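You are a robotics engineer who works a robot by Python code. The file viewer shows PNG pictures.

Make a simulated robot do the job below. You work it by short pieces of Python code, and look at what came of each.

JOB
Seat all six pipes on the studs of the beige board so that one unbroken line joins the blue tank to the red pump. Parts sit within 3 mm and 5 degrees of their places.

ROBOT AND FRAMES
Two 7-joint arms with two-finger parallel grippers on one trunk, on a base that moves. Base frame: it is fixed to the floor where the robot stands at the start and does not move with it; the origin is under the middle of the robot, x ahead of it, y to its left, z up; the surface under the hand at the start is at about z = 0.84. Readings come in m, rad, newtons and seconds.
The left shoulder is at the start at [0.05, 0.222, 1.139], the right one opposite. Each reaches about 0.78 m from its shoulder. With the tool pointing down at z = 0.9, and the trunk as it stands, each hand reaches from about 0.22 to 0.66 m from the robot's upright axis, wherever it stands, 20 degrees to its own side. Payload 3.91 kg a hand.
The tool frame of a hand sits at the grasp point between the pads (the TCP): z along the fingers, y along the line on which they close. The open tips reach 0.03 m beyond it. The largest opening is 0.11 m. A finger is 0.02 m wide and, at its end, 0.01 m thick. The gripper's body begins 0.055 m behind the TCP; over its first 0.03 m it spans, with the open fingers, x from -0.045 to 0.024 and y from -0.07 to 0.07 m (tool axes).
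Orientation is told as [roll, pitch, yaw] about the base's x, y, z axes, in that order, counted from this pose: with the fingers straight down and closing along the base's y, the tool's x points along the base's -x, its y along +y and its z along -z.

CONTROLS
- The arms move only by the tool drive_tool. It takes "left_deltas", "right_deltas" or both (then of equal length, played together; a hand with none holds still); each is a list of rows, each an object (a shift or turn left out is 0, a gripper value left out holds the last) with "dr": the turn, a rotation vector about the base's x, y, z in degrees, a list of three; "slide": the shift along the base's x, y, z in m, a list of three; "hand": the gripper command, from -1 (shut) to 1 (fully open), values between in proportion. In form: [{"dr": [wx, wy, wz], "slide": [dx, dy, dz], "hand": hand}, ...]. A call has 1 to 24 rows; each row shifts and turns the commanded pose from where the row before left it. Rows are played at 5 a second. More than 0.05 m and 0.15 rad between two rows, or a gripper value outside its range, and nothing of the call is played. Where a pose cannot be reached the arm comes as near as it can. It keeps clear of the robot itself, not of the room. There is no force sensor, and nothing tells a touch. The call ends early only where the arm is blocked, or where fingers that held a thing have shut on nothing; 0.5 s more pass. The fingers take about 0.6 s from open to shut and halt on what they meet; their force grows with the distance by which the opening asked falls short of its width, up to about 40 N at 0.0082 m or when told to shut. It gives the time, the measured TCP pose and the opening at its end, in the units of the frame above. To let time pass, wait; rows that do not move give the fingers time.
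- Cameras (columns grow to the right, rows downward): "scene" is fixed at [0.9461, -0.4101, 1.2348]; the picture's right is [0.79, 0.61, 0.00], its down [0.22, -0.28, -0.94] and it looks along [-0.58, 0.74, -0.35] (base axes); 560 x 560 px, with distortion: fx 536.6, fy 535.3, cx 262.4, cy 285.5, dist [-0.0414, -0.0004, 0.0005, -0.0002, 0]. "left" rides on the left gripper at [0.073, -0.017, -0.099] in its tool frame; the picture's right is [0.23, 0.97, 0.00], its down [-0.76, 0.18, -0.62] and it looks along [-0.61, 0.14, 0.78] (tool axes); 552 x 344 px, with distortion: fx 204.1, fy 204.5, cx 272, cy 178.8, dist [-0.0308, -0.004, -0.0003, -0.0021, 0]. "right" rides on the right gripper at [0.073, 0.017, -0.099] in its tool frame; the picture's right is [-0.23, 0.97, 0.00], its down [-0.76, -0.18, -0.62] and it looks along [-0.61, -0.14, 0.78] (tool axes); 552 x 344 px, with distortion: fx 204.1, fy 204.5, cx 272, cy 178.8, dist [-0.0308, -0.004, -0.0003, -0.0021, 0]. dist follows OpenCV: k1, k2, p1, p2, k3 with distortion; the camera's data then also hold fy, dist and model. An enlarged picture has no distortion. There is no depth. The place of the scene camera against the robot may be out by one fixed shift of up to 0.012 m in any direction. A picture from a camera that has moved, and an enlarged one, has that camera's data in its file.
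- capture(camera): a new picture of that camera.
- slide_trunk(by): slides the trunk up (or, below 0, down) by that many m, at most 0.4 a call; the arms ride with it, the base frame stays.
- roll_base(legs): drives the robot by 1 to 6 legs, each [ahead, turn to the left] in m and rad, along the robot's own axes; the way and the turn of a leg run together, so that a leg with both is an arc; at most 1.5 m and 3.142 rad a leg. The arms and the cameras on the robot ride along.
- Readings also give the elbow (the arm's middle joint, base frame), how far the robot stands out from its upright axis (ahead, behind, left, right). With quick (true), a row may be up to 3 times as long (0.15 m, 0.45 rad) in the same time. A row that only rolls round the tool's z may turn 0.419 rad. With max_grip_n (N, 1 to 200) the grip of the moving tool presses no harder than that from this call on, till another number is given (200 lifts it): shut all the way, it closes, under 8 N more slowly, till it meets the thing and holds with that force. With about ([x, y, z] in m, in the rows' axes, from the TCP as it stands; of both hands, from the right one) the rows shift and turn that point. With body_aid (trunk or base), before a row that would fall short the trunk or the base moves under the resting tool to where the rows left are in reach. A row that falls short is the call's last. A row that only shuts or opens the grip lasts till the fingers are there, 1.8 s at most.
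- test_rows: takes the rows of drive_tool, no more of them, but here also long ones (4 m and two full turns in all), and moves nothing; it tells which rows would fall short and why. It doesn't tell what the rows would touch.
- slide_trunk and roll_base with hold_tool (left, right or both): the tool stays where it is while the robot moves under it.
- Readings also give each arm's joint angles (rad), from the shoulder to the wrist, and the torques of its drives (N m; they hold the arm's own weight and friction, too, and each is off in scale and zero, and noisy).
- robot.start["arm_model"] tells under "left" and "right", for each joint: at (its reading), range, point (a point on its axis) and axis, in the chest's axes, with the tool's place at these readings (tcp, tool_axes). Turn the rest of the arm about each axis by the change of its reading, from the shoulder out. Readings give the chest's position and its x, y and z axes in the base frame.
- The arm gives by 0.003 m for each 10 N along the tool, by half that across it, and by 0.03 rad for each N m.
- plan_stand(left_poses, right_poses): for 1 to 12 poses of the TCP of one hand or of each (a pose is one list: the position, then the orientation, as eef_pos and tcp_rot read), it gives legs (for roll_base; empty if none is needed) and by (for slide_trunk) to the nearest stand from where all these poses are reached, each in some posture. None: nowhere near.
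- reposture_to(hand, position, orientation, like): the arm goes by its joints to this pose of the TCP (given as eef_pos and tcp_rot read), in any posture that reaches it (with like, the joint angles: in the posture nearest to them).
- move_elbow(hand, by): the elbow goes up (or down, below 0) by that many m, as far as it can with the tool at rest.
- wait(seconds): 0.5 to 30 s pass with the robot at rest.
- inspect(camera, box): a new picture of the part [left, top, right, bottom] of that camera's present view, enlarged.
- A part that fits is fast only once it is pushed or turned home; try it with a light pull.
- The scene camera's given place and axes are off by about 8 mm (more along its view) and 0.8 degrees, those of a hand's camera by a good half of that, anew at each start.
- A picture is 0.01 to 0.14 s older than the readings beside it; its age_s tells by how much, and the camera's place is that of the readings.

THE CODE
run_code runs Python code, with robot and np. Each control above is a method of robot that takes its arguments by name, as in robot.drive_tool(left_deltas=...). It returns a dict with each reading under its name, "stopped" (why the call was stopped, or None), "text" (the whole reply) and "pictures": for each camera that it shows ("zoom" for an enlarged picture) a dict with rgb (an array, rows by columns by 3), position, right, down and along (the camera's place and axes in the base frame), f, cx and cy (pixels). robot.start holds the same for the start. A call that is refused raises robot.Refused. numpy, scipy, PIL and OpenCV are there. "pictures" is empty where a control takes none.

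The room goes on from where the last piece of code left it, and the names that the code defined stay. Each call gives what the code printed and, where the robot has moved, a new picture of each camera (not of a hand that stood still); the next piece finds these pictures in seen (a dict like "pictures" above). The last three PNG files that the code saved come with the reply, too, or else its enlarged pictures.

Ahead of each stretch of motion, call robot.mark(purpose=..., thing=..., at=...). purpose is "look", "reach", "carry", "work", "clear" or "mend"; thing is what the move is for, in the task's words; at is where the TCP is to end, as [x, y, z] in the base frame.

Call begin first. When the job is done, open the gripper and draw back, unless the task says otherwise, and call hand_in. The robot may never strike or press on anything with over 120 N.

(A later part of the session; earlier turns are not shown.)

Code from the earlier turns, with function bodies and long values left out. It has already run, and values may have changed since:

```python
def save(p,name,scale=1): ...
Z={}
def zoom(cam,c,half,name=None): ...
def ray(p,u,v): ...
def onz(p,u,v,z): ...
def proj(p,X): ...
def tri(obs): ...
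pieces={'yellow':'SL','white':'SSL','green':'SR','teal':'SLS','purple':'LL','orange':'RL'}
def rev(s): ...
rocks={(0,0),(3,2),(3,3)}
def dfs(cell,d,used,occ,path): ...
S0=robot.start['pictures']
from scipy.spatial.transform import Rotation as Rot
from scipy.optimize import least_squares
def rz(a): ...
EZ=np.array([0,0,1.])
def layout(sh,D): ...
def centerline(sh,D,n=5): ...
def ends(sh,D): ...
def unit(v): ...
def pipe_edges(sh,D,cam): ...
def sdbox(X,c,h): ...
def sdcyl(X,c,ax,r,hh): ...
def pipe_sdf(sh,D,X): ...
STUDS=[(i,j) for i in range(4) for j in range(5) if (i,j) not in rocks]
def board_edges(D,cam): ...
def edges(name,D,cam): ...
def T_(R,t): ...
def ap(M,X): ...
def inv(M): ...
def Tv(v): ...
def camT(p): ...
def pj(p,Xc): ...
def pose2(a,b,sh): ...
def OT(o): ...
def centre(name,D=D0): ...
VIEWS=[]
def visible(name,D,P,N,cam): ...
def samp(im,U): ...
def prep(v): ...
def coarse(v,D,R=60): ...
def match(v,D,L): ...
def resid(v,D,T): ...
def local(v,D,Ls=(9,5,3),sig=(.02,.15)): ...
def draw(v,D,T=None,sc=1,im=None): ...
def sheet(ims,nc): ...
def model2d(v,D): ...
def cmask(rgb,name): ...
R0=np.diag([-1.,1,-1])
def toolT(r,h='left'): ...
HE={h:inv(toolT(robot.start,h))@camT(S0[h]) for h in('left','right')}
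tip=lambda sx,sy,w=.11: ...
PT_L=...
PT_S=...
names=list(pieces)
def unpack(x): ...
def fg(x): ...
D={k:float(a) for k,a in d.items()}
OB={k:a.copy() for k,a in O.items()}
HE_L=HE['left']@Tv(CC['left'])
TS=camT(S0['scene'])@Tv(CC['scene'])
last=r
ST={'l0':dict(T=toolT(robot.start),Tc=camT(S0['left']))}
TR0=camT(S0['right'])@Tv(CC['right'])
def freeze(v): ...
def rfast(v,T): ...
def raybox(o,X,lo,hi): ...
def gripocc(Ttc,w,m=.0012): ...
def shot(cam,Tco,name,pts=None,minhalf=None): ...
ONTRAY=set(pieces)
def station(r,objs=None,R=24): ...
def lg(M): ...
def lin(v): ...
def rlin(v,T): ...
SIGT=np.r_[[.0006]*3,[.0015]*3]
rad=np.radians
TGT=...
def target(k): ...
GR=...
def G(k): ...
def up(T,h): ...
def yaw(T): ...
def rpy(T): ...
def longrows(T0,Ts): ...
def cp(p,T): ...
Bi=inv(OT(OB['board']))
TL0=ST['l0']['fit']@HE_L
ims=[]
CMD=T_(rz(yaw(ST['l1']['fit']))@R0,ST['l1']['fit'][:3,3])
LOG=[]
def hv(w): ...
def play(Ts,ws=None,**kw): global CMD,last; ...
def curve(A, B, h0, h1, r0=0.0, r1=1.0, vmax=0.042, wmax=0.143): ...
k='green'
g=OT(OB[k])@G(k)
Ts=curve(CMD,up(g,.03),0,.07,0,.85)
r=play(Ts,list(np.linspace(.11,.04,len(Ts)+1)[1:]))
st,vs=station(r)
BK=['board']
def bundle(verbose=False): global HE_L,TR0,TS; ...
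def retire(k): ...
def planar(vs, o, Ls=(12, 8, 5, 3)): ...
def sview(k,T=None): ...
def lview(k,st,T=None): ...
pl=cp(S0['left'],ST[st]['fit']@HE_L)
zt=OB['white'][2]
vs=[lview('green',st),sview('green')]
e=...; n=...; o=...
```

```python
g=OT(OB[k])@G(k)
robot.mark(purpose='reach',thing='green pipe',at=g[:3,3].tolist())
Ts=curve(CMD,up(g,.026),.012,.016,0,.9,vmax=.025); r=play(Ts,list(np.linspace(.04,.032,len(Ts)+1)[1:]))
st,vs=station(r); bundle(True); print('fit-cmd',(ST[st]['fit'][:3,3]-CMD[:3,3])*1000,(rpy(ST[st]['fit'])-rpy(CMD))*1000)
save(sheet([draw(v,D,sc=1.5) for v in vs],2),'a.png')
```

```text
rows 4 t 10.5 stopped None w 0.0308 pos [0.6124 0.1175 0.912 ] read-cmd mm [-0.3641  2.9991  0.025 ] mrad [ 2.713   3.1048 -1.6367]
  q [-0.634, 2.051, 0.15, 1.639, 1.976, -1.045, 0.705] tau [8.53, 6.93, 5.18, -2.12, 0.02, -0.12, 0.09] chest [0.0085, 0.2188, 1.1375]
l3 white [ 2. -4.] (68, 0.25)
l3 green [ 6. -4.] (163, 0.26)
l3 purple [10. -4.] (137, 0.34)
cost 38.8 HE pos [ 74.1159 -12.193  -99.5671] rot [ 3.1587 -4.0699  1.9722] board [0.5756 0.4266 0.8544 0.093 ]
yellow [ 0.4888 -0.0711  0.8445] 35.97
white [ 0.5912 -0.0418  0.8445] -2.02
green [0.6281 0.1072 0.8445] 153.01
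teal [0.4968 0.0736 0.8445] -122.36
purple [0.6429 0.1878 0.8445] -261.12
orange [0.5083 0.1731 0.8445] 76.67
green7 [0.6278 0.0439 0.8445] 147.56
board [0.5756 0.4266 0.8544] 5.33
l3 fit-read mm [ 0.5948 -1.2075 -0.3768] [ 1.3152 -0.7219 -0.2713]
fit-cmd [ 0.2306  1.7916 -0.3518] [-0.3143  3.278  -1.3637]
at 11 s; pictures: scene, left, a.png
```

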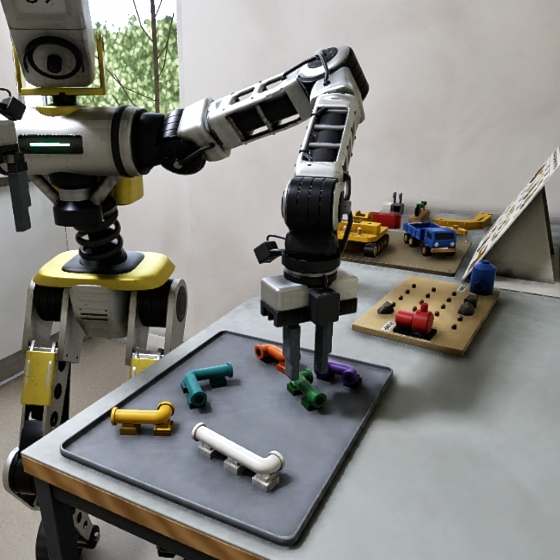

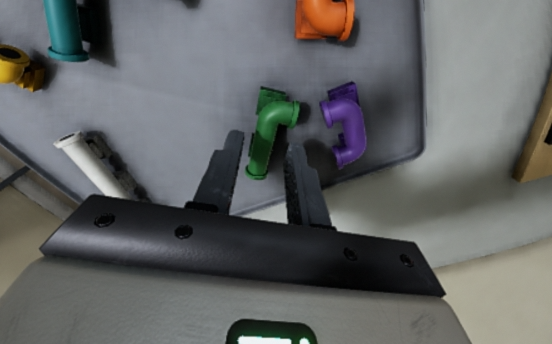

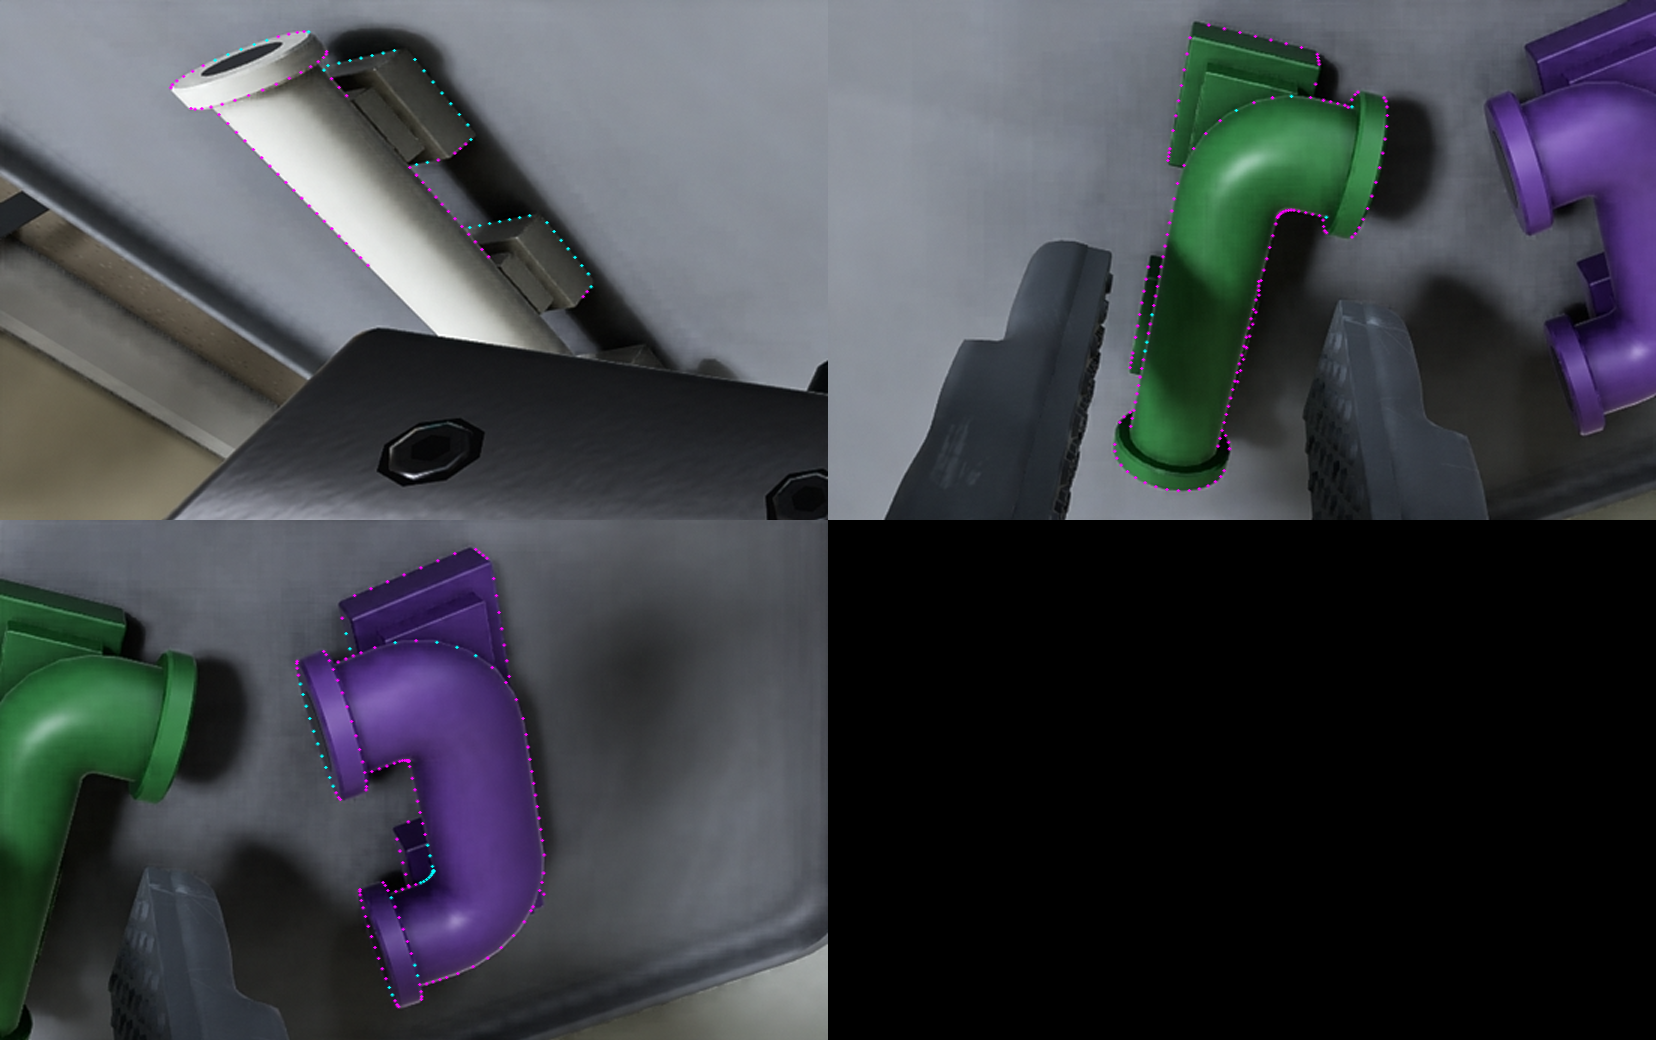

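```python
def toward(goal,now,rot=True,gain=1.):
    # commanded pose that takes the measured pose 'now' to 'goal'
    T=CMD.copy(); T[:3,3]+=goal[:3,3]-now[:3,3]
    if rot: T[:3,:3]=Rot.from_rotvec(gain*Rot.from_matrix(goal[:3,:3]@now[:3,:3].T).as_rotvec()).as_matrix()@CMD[:3,:3]
    return T
def lerp(A,B,fz,fxy=None):
    fxy=fz if fxy is None else fxy; w=Rot.from_matrix(B[:3,:3]@A[:3,:3].T).as_rotvec()
    return [T_(Rot.from_rotvec(w*b).as_matrix()@A[:3,:3],A[:3,3]+(B[:3,3]-A[:3,3])*[b,b,a]) for a,b in zip(fz,fxy)]
g=OT(OB[k])@G(k)
r=play(lerp(CMD,toward(g,ST[st]['fit'],gain=.5),[.4,.8,1],[.7,1,1]),[.029,.027,.026])
st,vs=station(r); bundle(); print('fit-cmd',(ST[st]['fit'][:3,3]-CMD[:3,3])*1000,(rpy(ST[st]['fit'])-rpy(CMD))*1000)
print('grasp err (tool axes)',lg(inv(OT(OB[k])@G(k))@ST[st]['fit'])*1000)
save(sheet([draw(v,D,sc=1.5) for v in vs if v['obj']==k]+[draw(sview(k),D,sc=1)],2),'a.png')
```

```text
rows 3 t 11.4 stopped None w 0.0269 pos [0.6123 0.1147 0.8859] read-cmd mm [ 0.0098  1.3011 -0.4327] mrad [-3.8656  1.5682 -1.9829]
  q [-0.726, 2.054, 0.173, 1.63, 1.96, -0.97, 0.716] tau [8.05, 6.18, 4.89, -2.06, -0.08, 0.04, 0.08] chest [0.0086, 0.2189, 1.1375]
l4 white [0. 2.] (33, 0.36)
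l4 green [0. 0.] (156, 0.27)
l4 purple [ 0. -2.] (123, 0.46)
cost 48.7 HE pos [ 74.0836 -12.1291 -99.5677] rot [ 2.9771 -4.6604  2.4118] board [0.5757 0.4264 0.8544 0.0925]
l4 fit-read mm [0.0931 0.0302 0.2438] [ 0.3085 -0.3272  0.9749]
fit-cmd [ 0.103   1.3314 -0.1889] [-4.4624 -0.6921 -2.9489]
grasp err (tool axes) [ 0.0203 -0.3064 -0.2107  4.3091 -2.3263  2.3225]
at 11 s; pictures: scene, left, a.png
```

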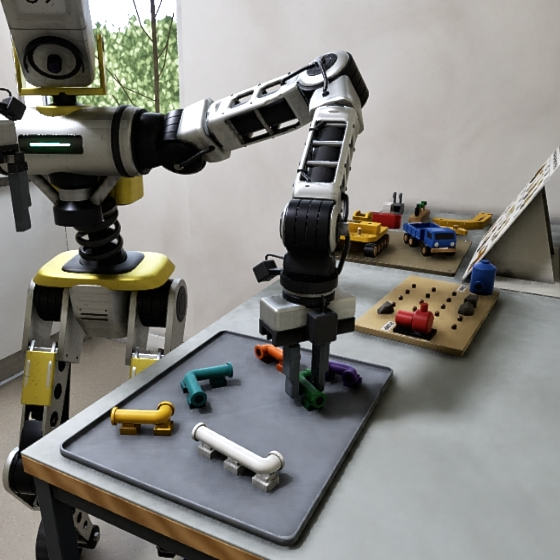

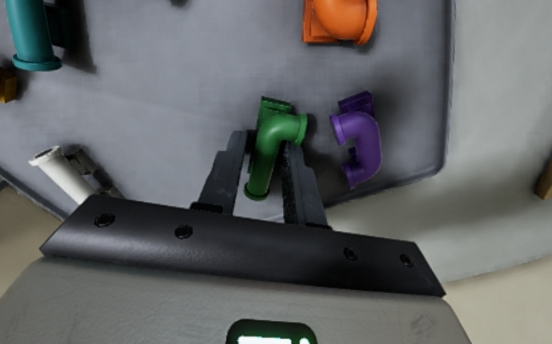

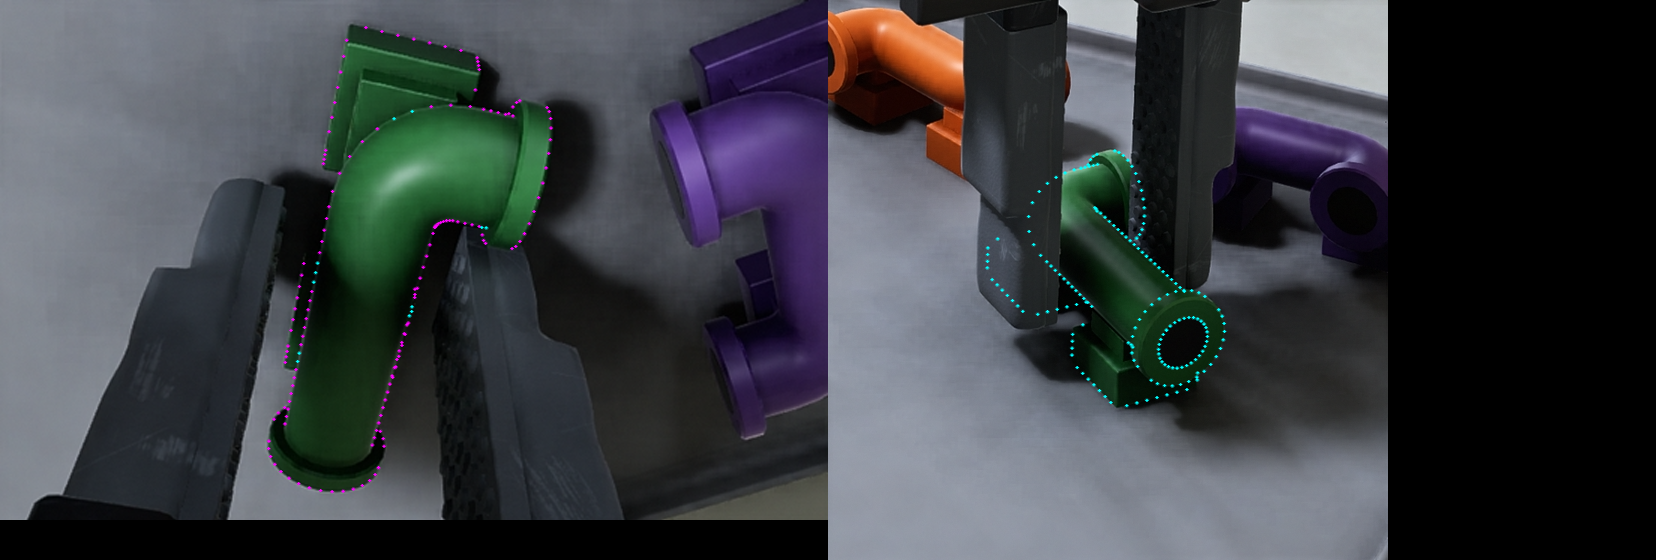

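```python
def fit6(vs,T,Ls=(8,5,3,3),slack=.0005,prior=(.003,.05)):
    # full pose (base frame) of a part from views with known camera poses; scene view gets a little slack
    k=vs[0]['obj']; C=T_(np.eye(3),centre(k)); Ci=inv(C); sl=np.zeros(3)
    TT=lambda v,T,sl: inv(v['Tc'])@(T_(np.eye(3),sl) if v['cam']=='scene' else np.eye(4))@T
    T0=T
    for L in Ls:
        for v in vs: v['T']=TT(v,T,sl); match(v,D,L); v['P']=edges(k,D,inv(v['T'])[:3,3])[0][v['M'][0]]
        sc=2. if L>4 else .7
        def f(x):
            Tn=T@C@Tv(x)@Ci; r=np.concatenate([rfast(v,TT(v,Tn,x[6:])) for v in vs]); e=lg(Ci@inv(T0)@Tn@C)
            return np.r_[np.sign(r)*np.sqrt(np.log1p((r/sc)**2))*sc/2,e[:3]/prior[0],e[3:]/prior[1],x[6:]/slack]
        o=least_squares(f,np.r_[np.zeros(6),sl],x_scale=[.001]*3+[.02]*3+[.001]*3); T=T@C@Tv(o.x)@Ci; sl=o.x[6:]
    for v in vs: v['T']=TT(v,T,sl)
    sd=np.sqrt(np.diag(np.linalg.inv(o.jac.T@o.jac)))
    print('  fit6',k,[(len(v['P']),round(float(np.median(np.abs(rfast(v,v['T'])))),2)) for v in vs if len(v['P'])],'slack',(sl*1000).round(2),'sd',(sd[:6]*1000).round(2))
    return T
INH={}
def inhand(k,st,guess=None):
    F=ST[st].get('fit',ST[st]['T']); T=F@INH[k] if guess is None else guess
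    vs=[v for v in(lview(k,st,T),sview(k,T)) if v is not None and v['p'] is not None]; T=fit6(vs,T); INH[k]=inv(F)@T
    print('  in hand vs plan (tool axes, mm mrad)',(lg(INH[k]@G(k)@T_(np.eye(3),EZ*.022))*1000-[0,0,22,0,0,0]).round(2)); return T,vs
r=play([CMD],[0]); ONTRAY.discard(k)
st,_=station(r); bundle()
T,vs=inhand(k,st,OT(OB[k])); print(lg(inv(OT(OB[k]))@T)*1000)
save(sheet([draw(v,D,sc=1.5) for v in vs],2),'a.png')
```

```text
rows 1 t 12.0 stopped None w 0.0147 pos [0.6123 0.1147 0.8861] read-cmd mm [ 0.0098  1.3011 -0.2327] mrad [-4.775  -0.2131 -1.987 ]
  q [-0.726, 2.054, 0.173, 1.632, 1.96, -0.97, 0.717] tau [8.66, 6.0, 4.74, -1.42, -0.03, 0.0, 0.1] chest [0.0085, 0.2189, 1.1375]
l5 white [-2.  0.] (42, 0.24)
l5 purple [ 0. -2.] (127, 0.51)
cost 57.7 HE pos [ 74.0918 -12.1575 -99.5673] rot [ 2.8374 -4.5312  2.5486] board [0.5757 0.4265 0.8544 0.0925]
l5 fit-read mm [ 0.1273 -0.1248  0.083 ] [-0.5007 -0.1594  0.5018]
  fit6 green [(94, 0.22), (109, 0.19)] slack [-0.01  0.03  0.04] sd [0.16 0.09 0.32 7.25 3.36 2.67]
  in hand vs plan (tool axes, mm mrad) [  0.41  -0.33   0.17   2.33   4.26 -12.98]
[ 0.2188  0.7765  0.097   5.8579 -0.1279 11.0335]
at 12 s; pictures: scene, left, a.png
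```

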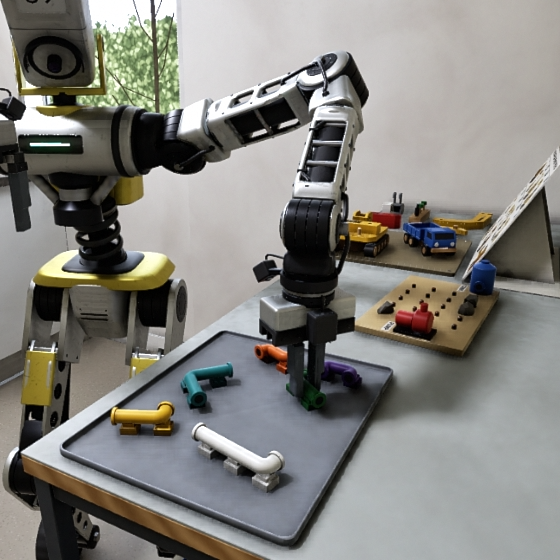

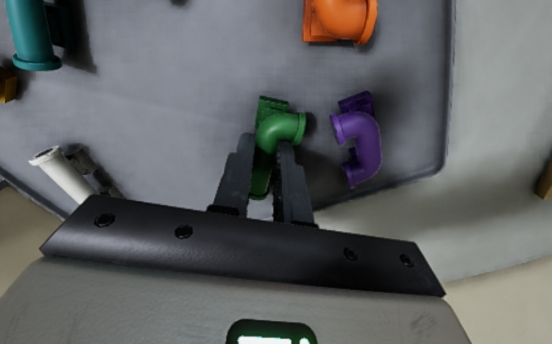

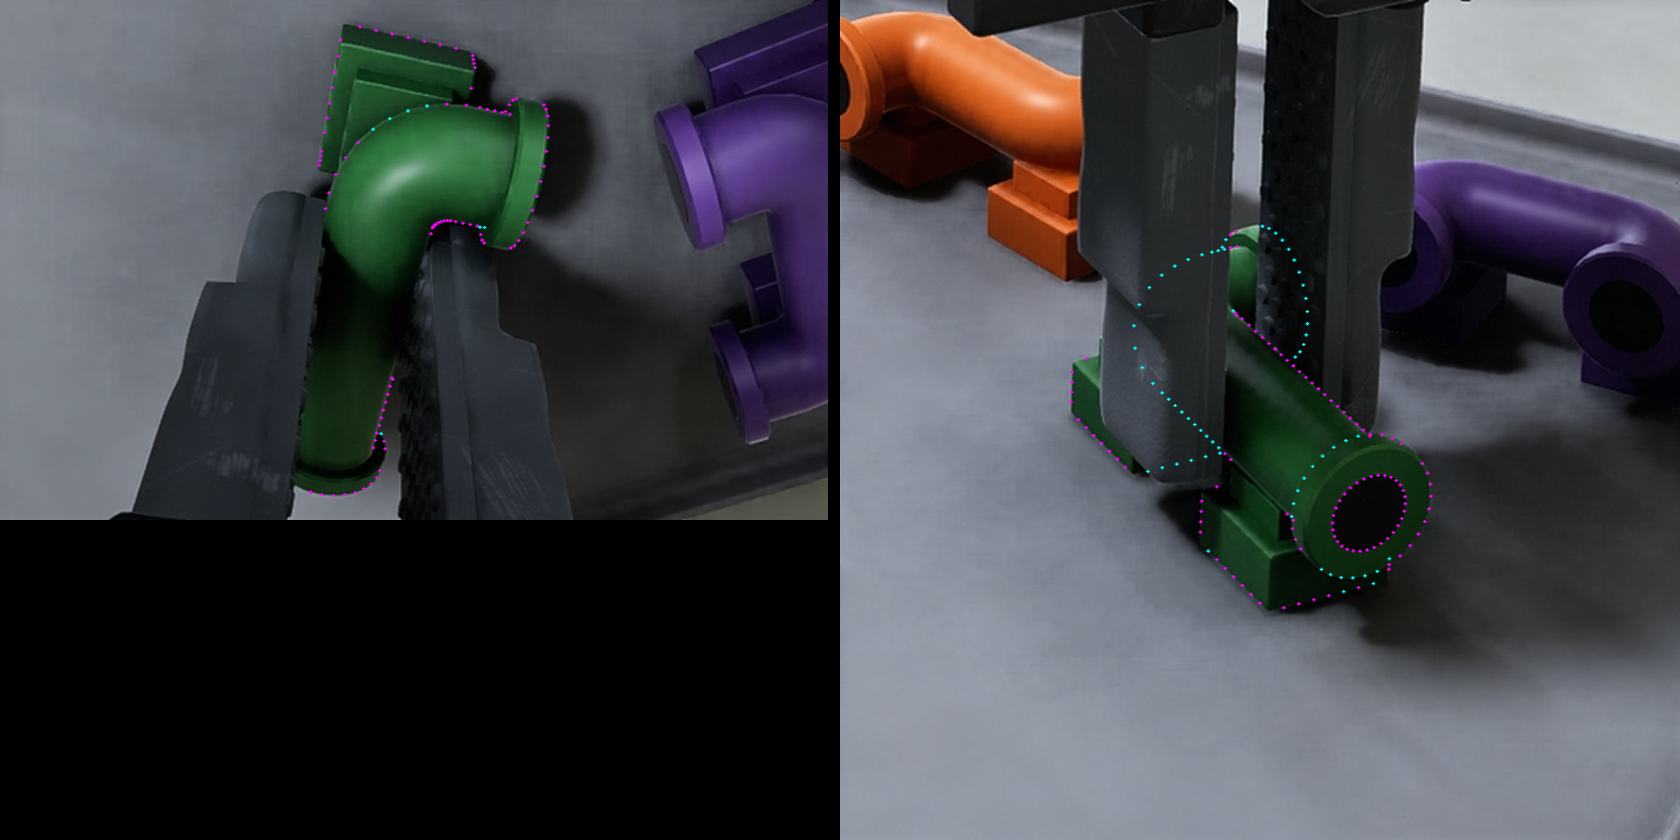

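```python
PLACED=[]
def handpts(w):
    P=[]
    for s in(1,-1):
        for x in(-.01,0,.01):
            for z in(.03,.02,.01):
                for y in(0,.005,.0105): P.append([x,s*(w/2+y),z])
            for z in(.004,-.01,-.03): P.append([x,s*(w/2+.016),z])
    for x in(-.045,-.024,0,.024):
        for y in np.linspace(-.07,.07,9): P.append([x,y,-.055])
    return np.array(P)
def obst(X,skip=()):
    out={}; Xb=ap(inv(OT(OB['board'])),X)
    out['pump']=min(sdbox(Xb,np.array([.066,-.05,.026]),np.array([.032,.02,.027])).min(),sdcyl(Xb,np.array([.08,-.03,.019]),np.array([0,1.,0]),.0103,.009).min())
    out['tank']=min(sdcyl(Xb,np.array([.12,.21,.032]),EZ,.022,.033).min(),sdcyl(Xb,np.array([.12,.19,.019]),np.array([0,1.,0]),.0103,.009).min())
    out['rock']=min(sdcyl(Xb,np.array([i*.04,j*.04,.01]),EZ,.017,.012).min() for i,j in rocks)
    for k2 in ONTRAY:
        if k2 not in skip: out[k2]=pipe_sdf(pieces[k2],D,ap(inv(OT(OB[k2])),X)).min()
    for k2 in PLACED:
        if k2 not in skip: out[k2]=pipe_sdf(pieces[k2],D,ap(inv(target(k2)),X)).min()
    return {a:round(float(b)*1000,1) for a,b in out.items() if b<.06}
def clearance(Ts,ws,held=None,skip=(),A=None):
    X=[];A=CMD if A is None else A
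    for T,w in zip(Ts,ws):
        P=handpts(w)
        if held: P=np.vstack([P,ap(INH[held],edges(held,D,np.array([0,0,1.]))[0][::2])])
        for M in lerp(A,T,[.25,.5,.75,1]): X.append(ap(M,P))
        A=T
    return obst(np.vstack(X),skip)
def boardviews(st,R=12):
    Tc=ST[st].get('fit',ST[st]['T'])@HE_L; T=inv(Tc)@OT(OB['board']); out=[]; go=gripocc(HE_L,ST[st]['r']['left_grip_width'])
    parts=[(k2,inv(Tc)@target(k2)) for k2 in PLACED]+([(HELD,inv(HE_L)@INH[HELD])] if HELD else [])
    def occ(Xc):
        h=go(Xc); X=Xc[:,None]-unit(Xc)[:,None]*np.arange(0,.09,.004)[None,:,None]
        for k2,M in parts: h|=pipe_sdf(pieces[k2],D,ap(inv(M),X)).min(1)<.002
        return h
    for ii,jj in(((0,1),(0,1)),((2,3),(0,1)),((0,1),(2,3,4)),((2,3),(2,3,4))):
        pts=np.array([[i*.04+a,j*.04+b,z] for i in ii for j in jj if (i,j) in STUDS for a in(-.005,.005) for b in(-.005,.005) for z in(0,.008)])
        pts=pts[~occ(ap(T,pts))]
        if len(pts)<6: continue
        p=shot('left',T,'board',pts)
        if p is None: continue
        v=dict(p=p,cam='left',st=st,obj='board',T=T,occ=occ,Tc=Tc)
        if len(model2d(v,D)[0])<20: continue
        c=coarse(v,D,R); q=local(v,D,(5,3),sig=(.01,.02)); print(' ',st,'board',c[0],round(float(c[1]),2),q)
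        if q and q[0]>18 and q[1]<.6: freeze(v); v.pop('occ'); VIEWS.append(v); out.append(v)
    return out
def feeterr(k,T):
    Bi=inv(OT(OB['board'])); F=np.array([l[0] for l in layout(pieces[k],D)]); e=(ap(Bi@T,F)-ap(Bi@target(k),F))*1000
    print('  feet err (board axes, mm)',e.round(2).tolist(),'rot deg',np.degrees(Rot.from_matrix((Bi@T)[:3,:3]@(Bi@target(k))[:3,:3].T).as_rotvec()).round(2)); return e
def measure(k,r,R=12):
    global st,Tobj
    st,_=station(r,[]); bv=boardviews(st,R); bundle()
    F=ST[st].get('fit',ST[st]['T']); print('  fit-cmd',((F[:3,3]-CMD[:3,3])*1000).round(2),((rpy(F)-rpy(CMD))*1000).round(1))
    Tobj,vs=inhand(k,st); feeterr(k,Tobj)
    save(sheet([draw(v,D,sc=1.5) for v in vs],2),'a.png'); return bv,vs
HELD=k; goal=target(k)@inv(INH[k])
Ts=curve(CMD,up(goal,.02),.10,.075,.1,.92); print(clearance(Ts,[.016]*len(Ts),k)); print(np.array([np.r_[T[:3,3],np.degrees(yaw(T))] for T in Ts]))
```

```text
{'pump': 20.5, 'tank': 48.4, 'rock': 11.3, 'orange': 35.9, 'purple': 17.1}
[[  0.6123   0.1135   0.8938 -26.9877]
 [  0.6124   0.1149   0.9072 -26.9877]
 [  0.6131   0.1232   0.9246 -23.7079]
 [  0.6146   0.143    0.9402 -16.5277]
 [  0.6168   0.1704   0.9514  -8.4127]
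 [  0.6191   0.1993   0.9588  -0.2978]
 [  0.6214   0.2287   0.9641   7.8171]
 [  0.6237   0.2583   0.9678  15.932 ]
 [  0.626    0.288    0.9704  24.0469]
 [  0.6284   0.3178   0.972   32.1619]
 [  0.6307   0.3476   0.9728  40.2768]
 [  0.6331   0.3775   0.9727  48.3917]
 [  0.6354   0.4073   0.9716  56.5066]
 [  0.6378   0.437    0.9694  64.6215]
 [  0.6401   0.4666   0.9656  72.7365]
 [  0.6424   0.4956   0.9593  80.8514]
 [  0.6442   0.5191   0.9499  88.8119]
 [  0.6453   0.5328   0.9365  93.74  ]
 [  0.6456   0.5361   0.9235  94.5574]
 [  0.6456   0.5362   0.9161  94.5574]]
at 12 s; pictures: none, as the robot has not moved
```

```python
robot.mark(purpose='carry',thing='green pipe',at=goal[:3,3].tolist())
r=play(Ts); bv,vs=measure(k,r,24)
if bv: save(sheet([draw(v,D) for v in bv],2),'b.png')
```

```text
rows 20 t 16.4 stopped None w 0.0146 pos [0.6453 0.5376 0.9152] read-cmd mm [-0.2882  1.3744 -0.8533] mrad [0.7008 0.6971 1.6649]
  q [0.569, 2.15, -1.609, 1.312, 2.457, -0.948, 1.529] tau [-1.18, 9.86, 3.38, -3.14, -0.03, 0.1, 0.08] chest [0.0085, 0.2189, 1.1376]
  l6 board [-12.   0.] 0.81 (46, 0.23)
  l6 board [-10.   2.] 0.87 (50, 0.6)
  l6 board [-6.  0.] 0.87 (127, 0.18)
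cost 62.4 HE pos [ 74.0427 -12.0287 -99.5605] rot [ 2.8899 -4.9128  3.1953] board [0.5761 0.4266 0.8543 0.0918]
l6 fit-read mm [-0.6056 -0.3367  0.1418] [-0.5099  0.1775  0.1843]
  fit-cmd [-0.89  1.04 -0.71] [ 1.1 -0.6  1.5]
  fit6 green [(82, 0.36), (75, 0.21)] slack [-0.02  0.08  0.26] sd [0.27 0.1  0.42 8.18 8.41 4.06]
  in hand vs plan (tool axes, mm mrad) [  0.49  -0.24  -0.04   5.01   5.48 -10.42]
  feet err (board axes, mm) [[-1.31, 1.03, 19.54], [-1.33, 1.03, 19.57]] rot deg [-0.04 -0.09 -0.02]
at 16 s; pictures: scene, left, a.png, b.png
```

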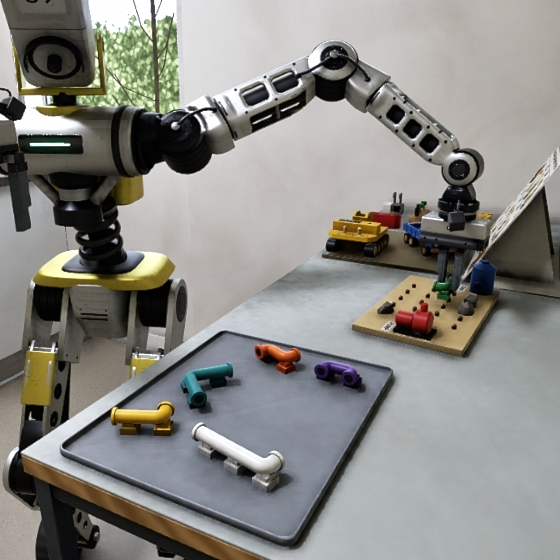

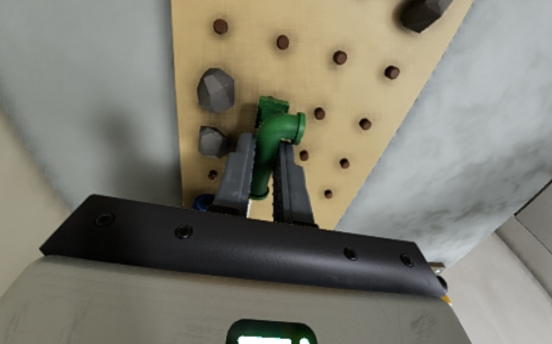

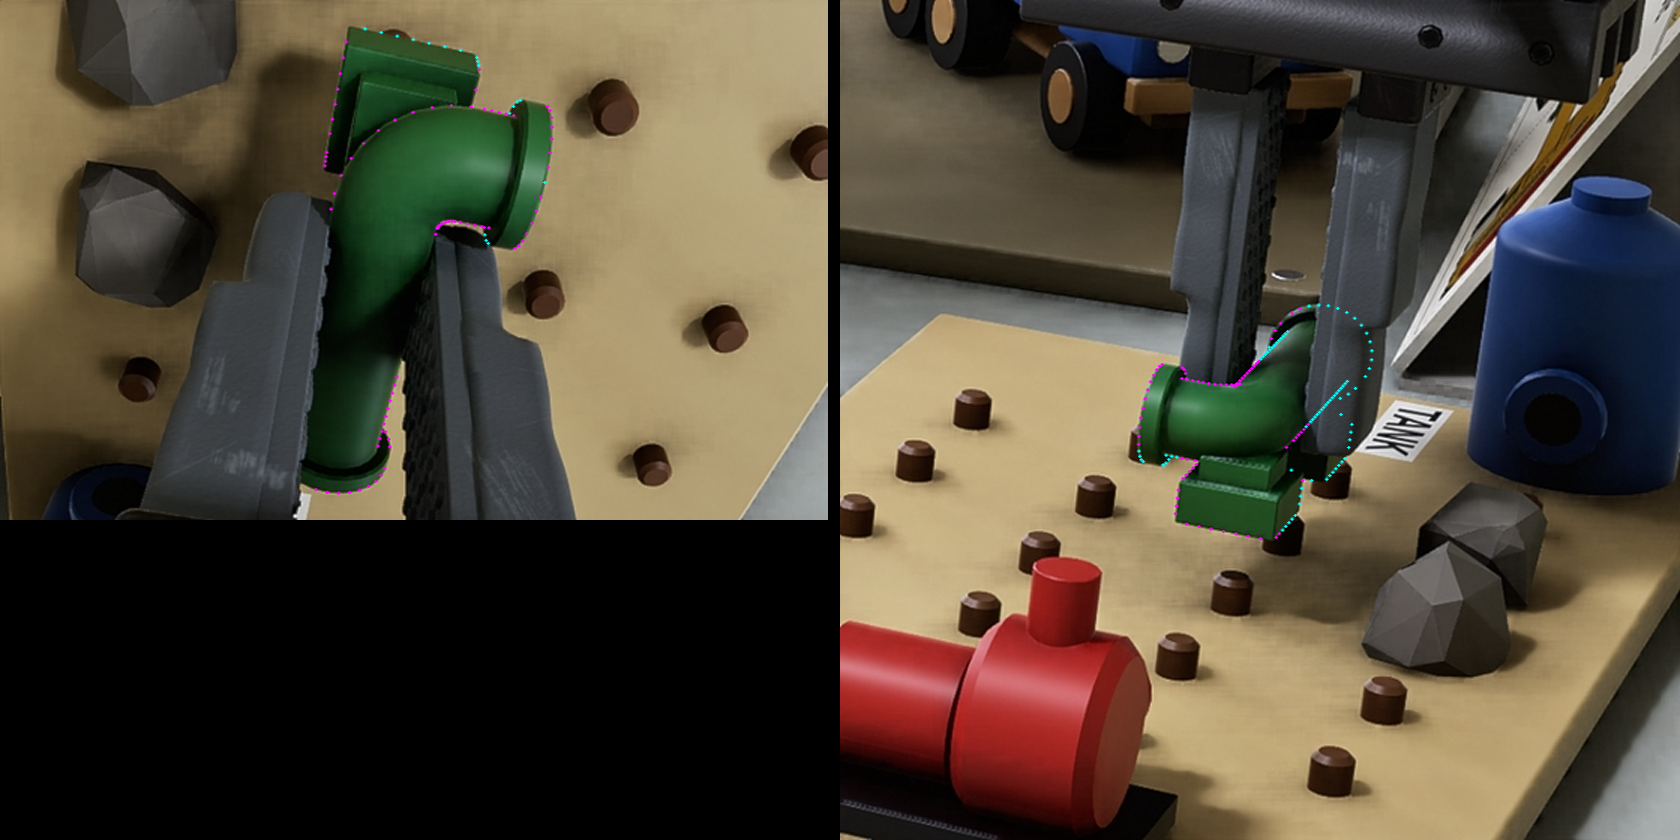

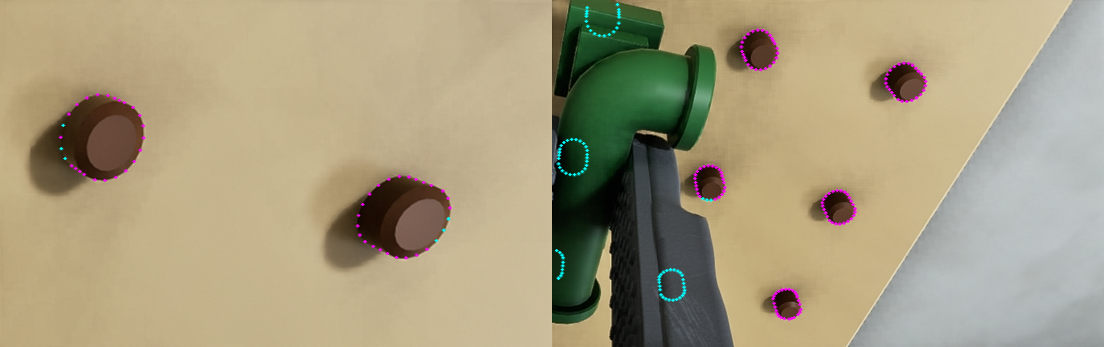

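```python
def objgoal(k,h,rot=True,gain=1.):
    F=ST[st].get('fit',ST[st]['T']); want=up(target(k),h)
    c=np.mean([l[0] for l in layout(pieces[k],D)],0)
    w=Rot.from_matrix(want[:3,:3]@Tobj[:3,:3].T).as_rotvec()*(gain if rot else 0); Rm=Rot.from_rotvec(w).as_matrix()
    T=CMD.copy(); T[:3,:3]=Rm@CMD[:3,:3]; T[:3,3]+=ap(want,c)+Rm@(F[:3,3]-ap(Tobj,c))-F[:3,3]; return T
r=play(lerp(CMD,objgoal(k,.009,False),[.55,1],[.9,1])); bv,vs=measure(k,r)
```

```text
rows 2 t 17.1 stopped None w 0.0146 pos [0.6474 0.5363 0.9056] read-cmd mm [0.4039 0.9767 0.1024] mrad [ 0.8614 -1.2965  1.6556]
  q [0.576, 2.124, -1.625, 1.3, 2.457, -0.93, 1.529] tau [-1.05, 10.5, 3.3, -3.15, -0.08, 0.09, 0.09] chest [0.0086, 0.2189, 1.1376]
  l7 board [-4.  0.] 0.76 (47, 0.23)
  l7 board [-8.  2.] 0.8 (48, 0.66)
  l7 board [-2.  0.] 0.92 (119, 0.2)
cost 68.3 HE pos [ 73.996  -11.9503 -99.4968] rot [ 3.0264 -5.1815  3.5353] board [0.5762 0.4266 0.8543 0.0916]
l7 fit-read mm [-0.4851 -0.1337 -0.54  ] [-0.17    0.399   0.7228]
  fit-cmd [-0.08  0.84 -0.44] [-1.2 -0.4  0.9]
  fit6 green [(77, 0.38), (71, 0.24)] slack [-0.05  0.06  0.21] sd [0.29 0.11 0.43 8.62 8.28 4.1 ]
  in hand vs plan (tool axes, mm mrad) [ 0.3  -0.13  0.28  5.97  4.75 -9.18]
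  feet err (board axes, mm) [[0.65, -0.07, 8.93], [0.57, -0.07, 8.94]] rot deg [-0.01 -0.28 -0.11]
at 17 s; pictures: scene, left, a.png
```

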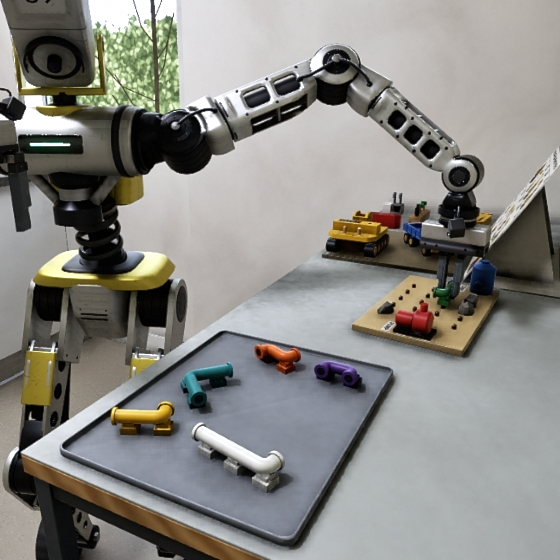

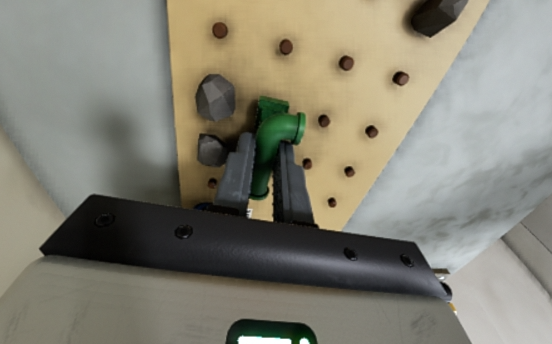

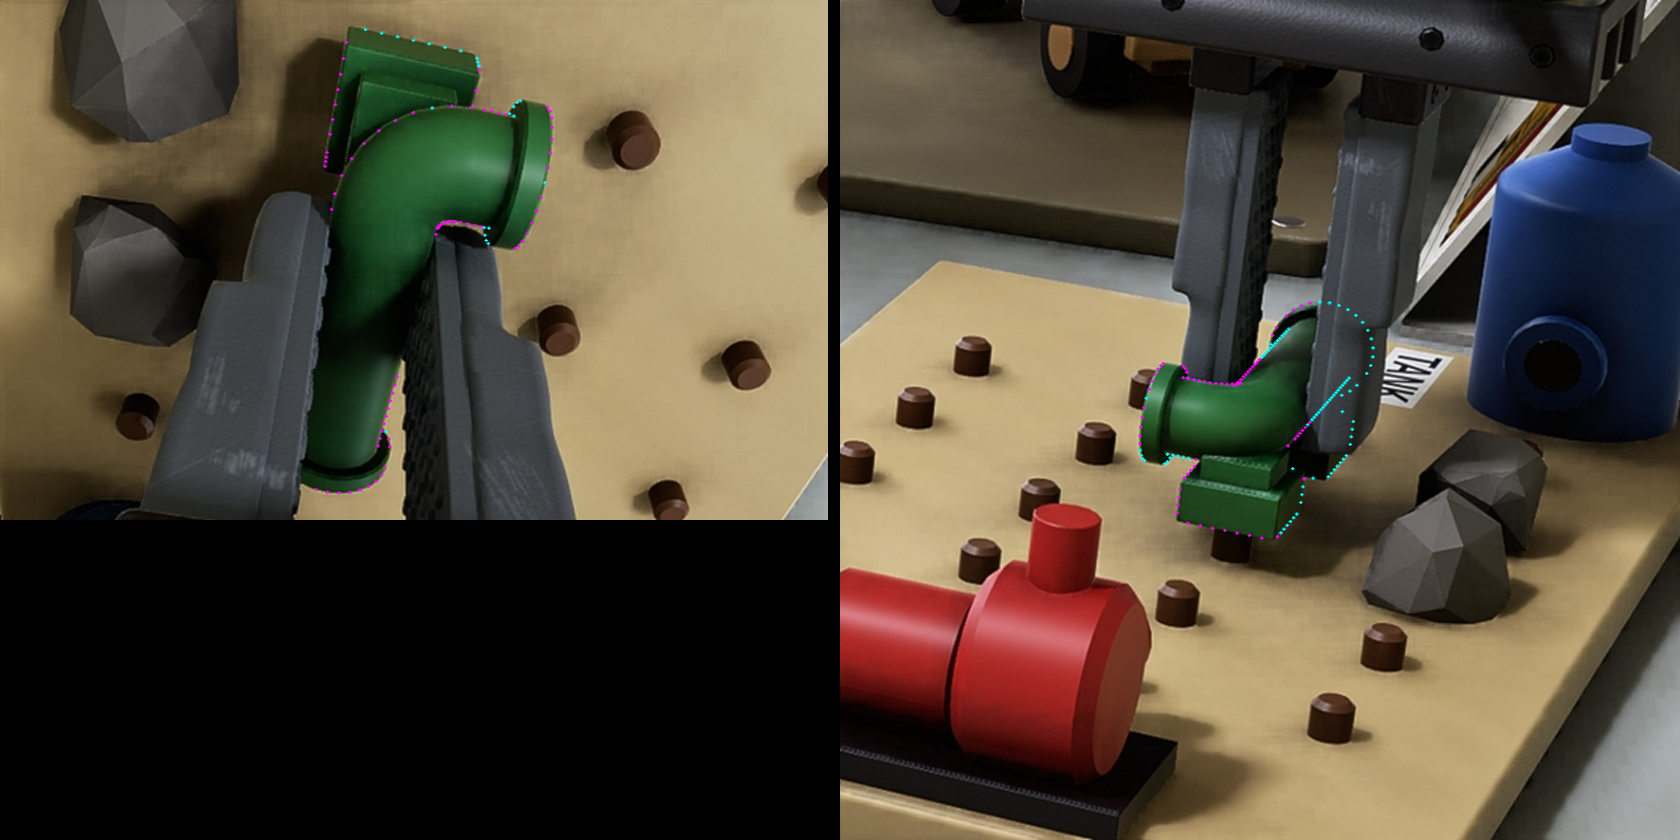

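```python
AM=robot.start['arm_model']['left']
def fk(q,r):
    M=T_(np.array(r['chest axes']).T,np.array(r['chest position'])); ax=[];pt=[]
    for i in range(7):
        a=unit(np.array(AM['axis'][i],float)); p=np.array(AM['point'][i]); ax.append(M[:3,:3]@a); pt.append(ap(M,p))
        Rm=Rot.from_rotvec(a*(q[i]-AM['at'][i])).as_matrix(); M=M@T_(Rm,p-Rm@p)
    t=ap(M,np.array(AM['tcp'])); J=np.array([np.r_[np.cross(a,t-p),a] for a,p in zip(ax,pt)]).T; return t,J
def force(r,refs):
    t,J=fk(r['left_joint angles'],r); d=np.array(r['left_joint torques'])-np.mean([a['left_joint torques'] for a in refs],0)
    s=np.array([.5,.6,.3,.3,.08,.08,.05]); A=np.vstack([J.T/s[:,None],np.c_[np.zeros((3,3)),np.eye(3)/.2]])
    F=np.linalg.lstsq(A,np.r_[d/s,0,0,0],rcond=None)[0]; print('  force by hand',F.round(2),'fk-cmd',((t-CMD[:3,3])*1000).round(2)); return F
refs=[LOG[-1][1],LOG[-2][1]]; force(r,refs)
robot.mark(purpose='work',thing='green pipe',at=objgoal(k,0,False)[:3,3].tolist())
r=play(lerp(CMD,objgoal(k,-.0015,False),[.25,.5,.75,1],[.9,1,1,1])); force(r,refs); bv,vs=measure(k,r)
```

```text
force by hand [-0.2   0.11  0.33  0.01 -0.02  0.  ] fk-cmd [ 1.14 -0.02 -1.26]
rows 4 t 18.1 stopped None w 0.0146 pos [0.6453 0.5365 0.8961] read-cmd mm [-1.0852  1.1669  1.0343] mrad [ 1.1044 -4.2862  2.6418]
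  q [0.581, 2.11, -1.644, 1.307, 2.456, -0.902, 1.534] tau [-1.64, 8.0, 2.41, -2.17, 0.01, -0.3, 0.11] chest [0.0085, 0.2189, 1.1376]
  force by hand [-1.54 -0.19 -3.83 -0.04  0.08  0.03] fk-cmd [ 0.28 -0.79 -0.47]
  l8 board [-2.  8.] 0.76 (47, 0.25)
  l8 board [ 2. 12.] 0.83 (51, 0.72)
  l8 board [0. 2.] 0.91 (113, 0.15)
cost 73.8 HE pos [ 74.0956 -11.9725 -99.5347] rot [ 3.0023 -5.027   3.489 ] board [0.5761 0.4267 0.8544 0.0918]
l8 fit-read mm [ 0.3152 -0.5487 -0.065 ] [-0.2652  0.1299  0.1331]
  fit-cmd [-0.77  0.62  0.97] [-4.1 -0.6  2.5]
  fit6 green [(76, 0.54), (65, 0.24)] slack [-0.14  0.03  0.21] sd [0.29 0.12 0.44 9.26 9.58 4.72]
  in hand vs plan (tool axes, mm mrad) [  0.37  -0.16   0.13  10.37   8.25 -10.93]
  feet err (board axes, mm) [[-0.36, -0.41, -0.04], [-0.31, -0.41, 0.1]] rot deg [-0.2  -0.69  0.07]
at 18 s; pictures: scene, left, a.png
```

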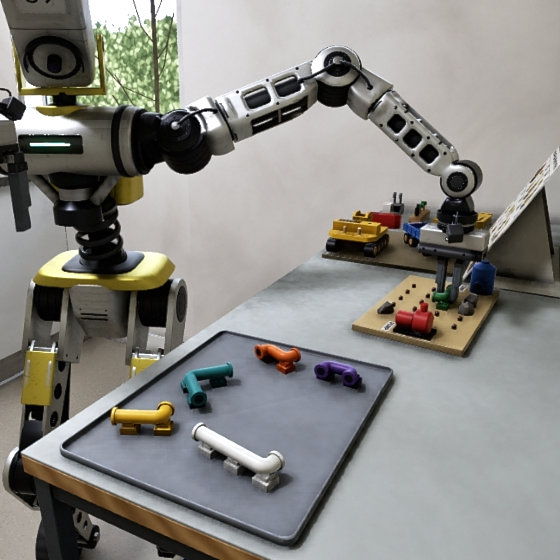

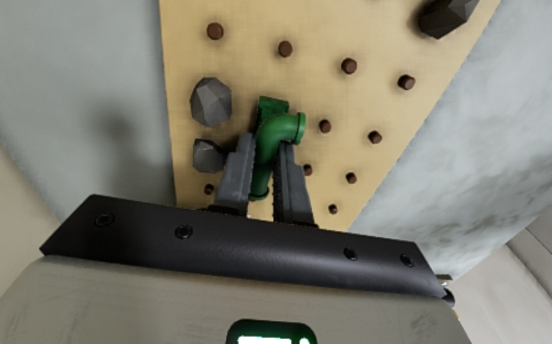

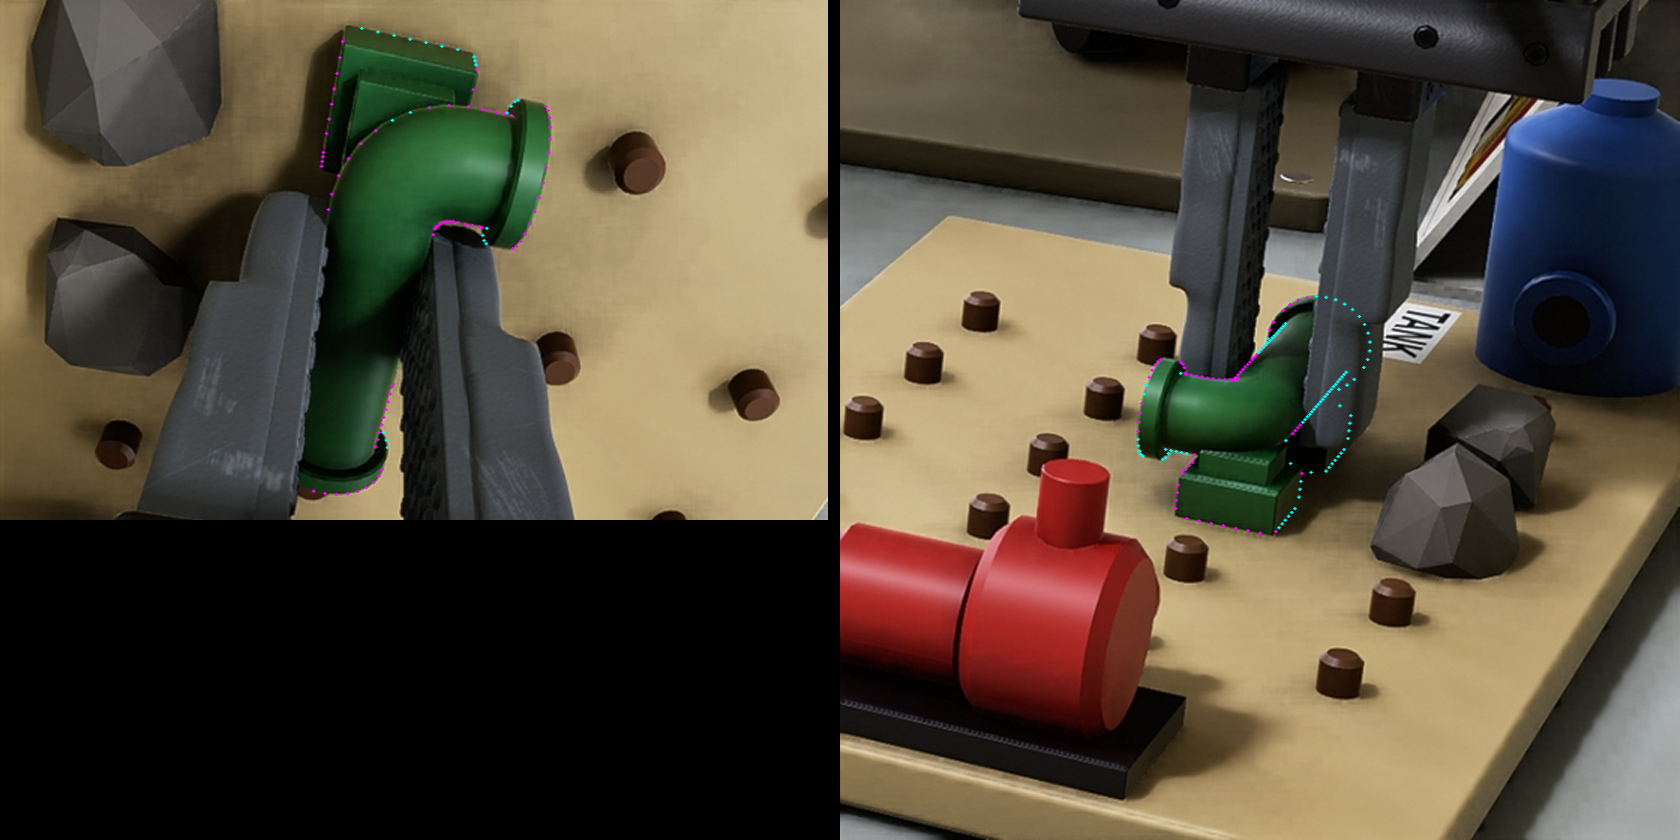

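```python
Z0=up(CMD,.0015)
r=play([up(Z0,-.0035),up(Z0,-.006),up(Z0,-.006)]); force(r,refs); bv,vs=measure(k,r)
```

```text
rows 3 t 18.8 stopped None w 0.0146 pos [0.6455 0.5366 0.896 ] read-cmd mm [-0.8852  1.2669  5.4343] mrad [-1.2122 -0.4609  2.6606]
  q [0.585, 2.103, -1.646, 1.295, 2.457, -0.909, 1.531] tau [-0.98, 5.9, 0.35, -1.83, -0.15, 0.12, 0.02] chest [0.0073, 0.2191, 1.1386]
  force by hand [ -0.14   3.   -12.41  -0.35  -0.04  -0.03] fk-cmd [0.58 0.12 5.12]
  l9 board [-2.  6.] 0.73 (45, 0.24)
  l9 board [ 2. 10.] 0.82 (49, 0.79)
  l9 board [0. 2.] 0.91 (113, 0.16)
cost 78.5 HE pos [ 74.1728 -11.9863 -99.537 ] rot [ 2.8402 -4.9493  3.4583] board [0.576  0.4267 0.8544 0.0919]
l9 fit-read mm [ 0.2053 -0.4351 -0.1242] [-0.1839 -0.2739 -0.129 ]
  fit-cmd [-0.68  0.83  5.31] [-0.2  1.   2.8]
  fit6 green [(78, 0.46), (65, 0.22)] slack [-0.18  0.03  0.24] sd [0.28 0.12 0.44 8.77 9.13 4.28]
  in hand vs plan (tool axes, mm mrad) [  0.43  -0.16   0.07  13.37   8.64 -10.97]
  feet err (board axes, mm) [[-0.29, -0.39, -0.2], [-0.24, -0.39, 0.02]] rot deg [-0.31 -0.64  0.08]
at 19 s; pictures: scene, a.png
```

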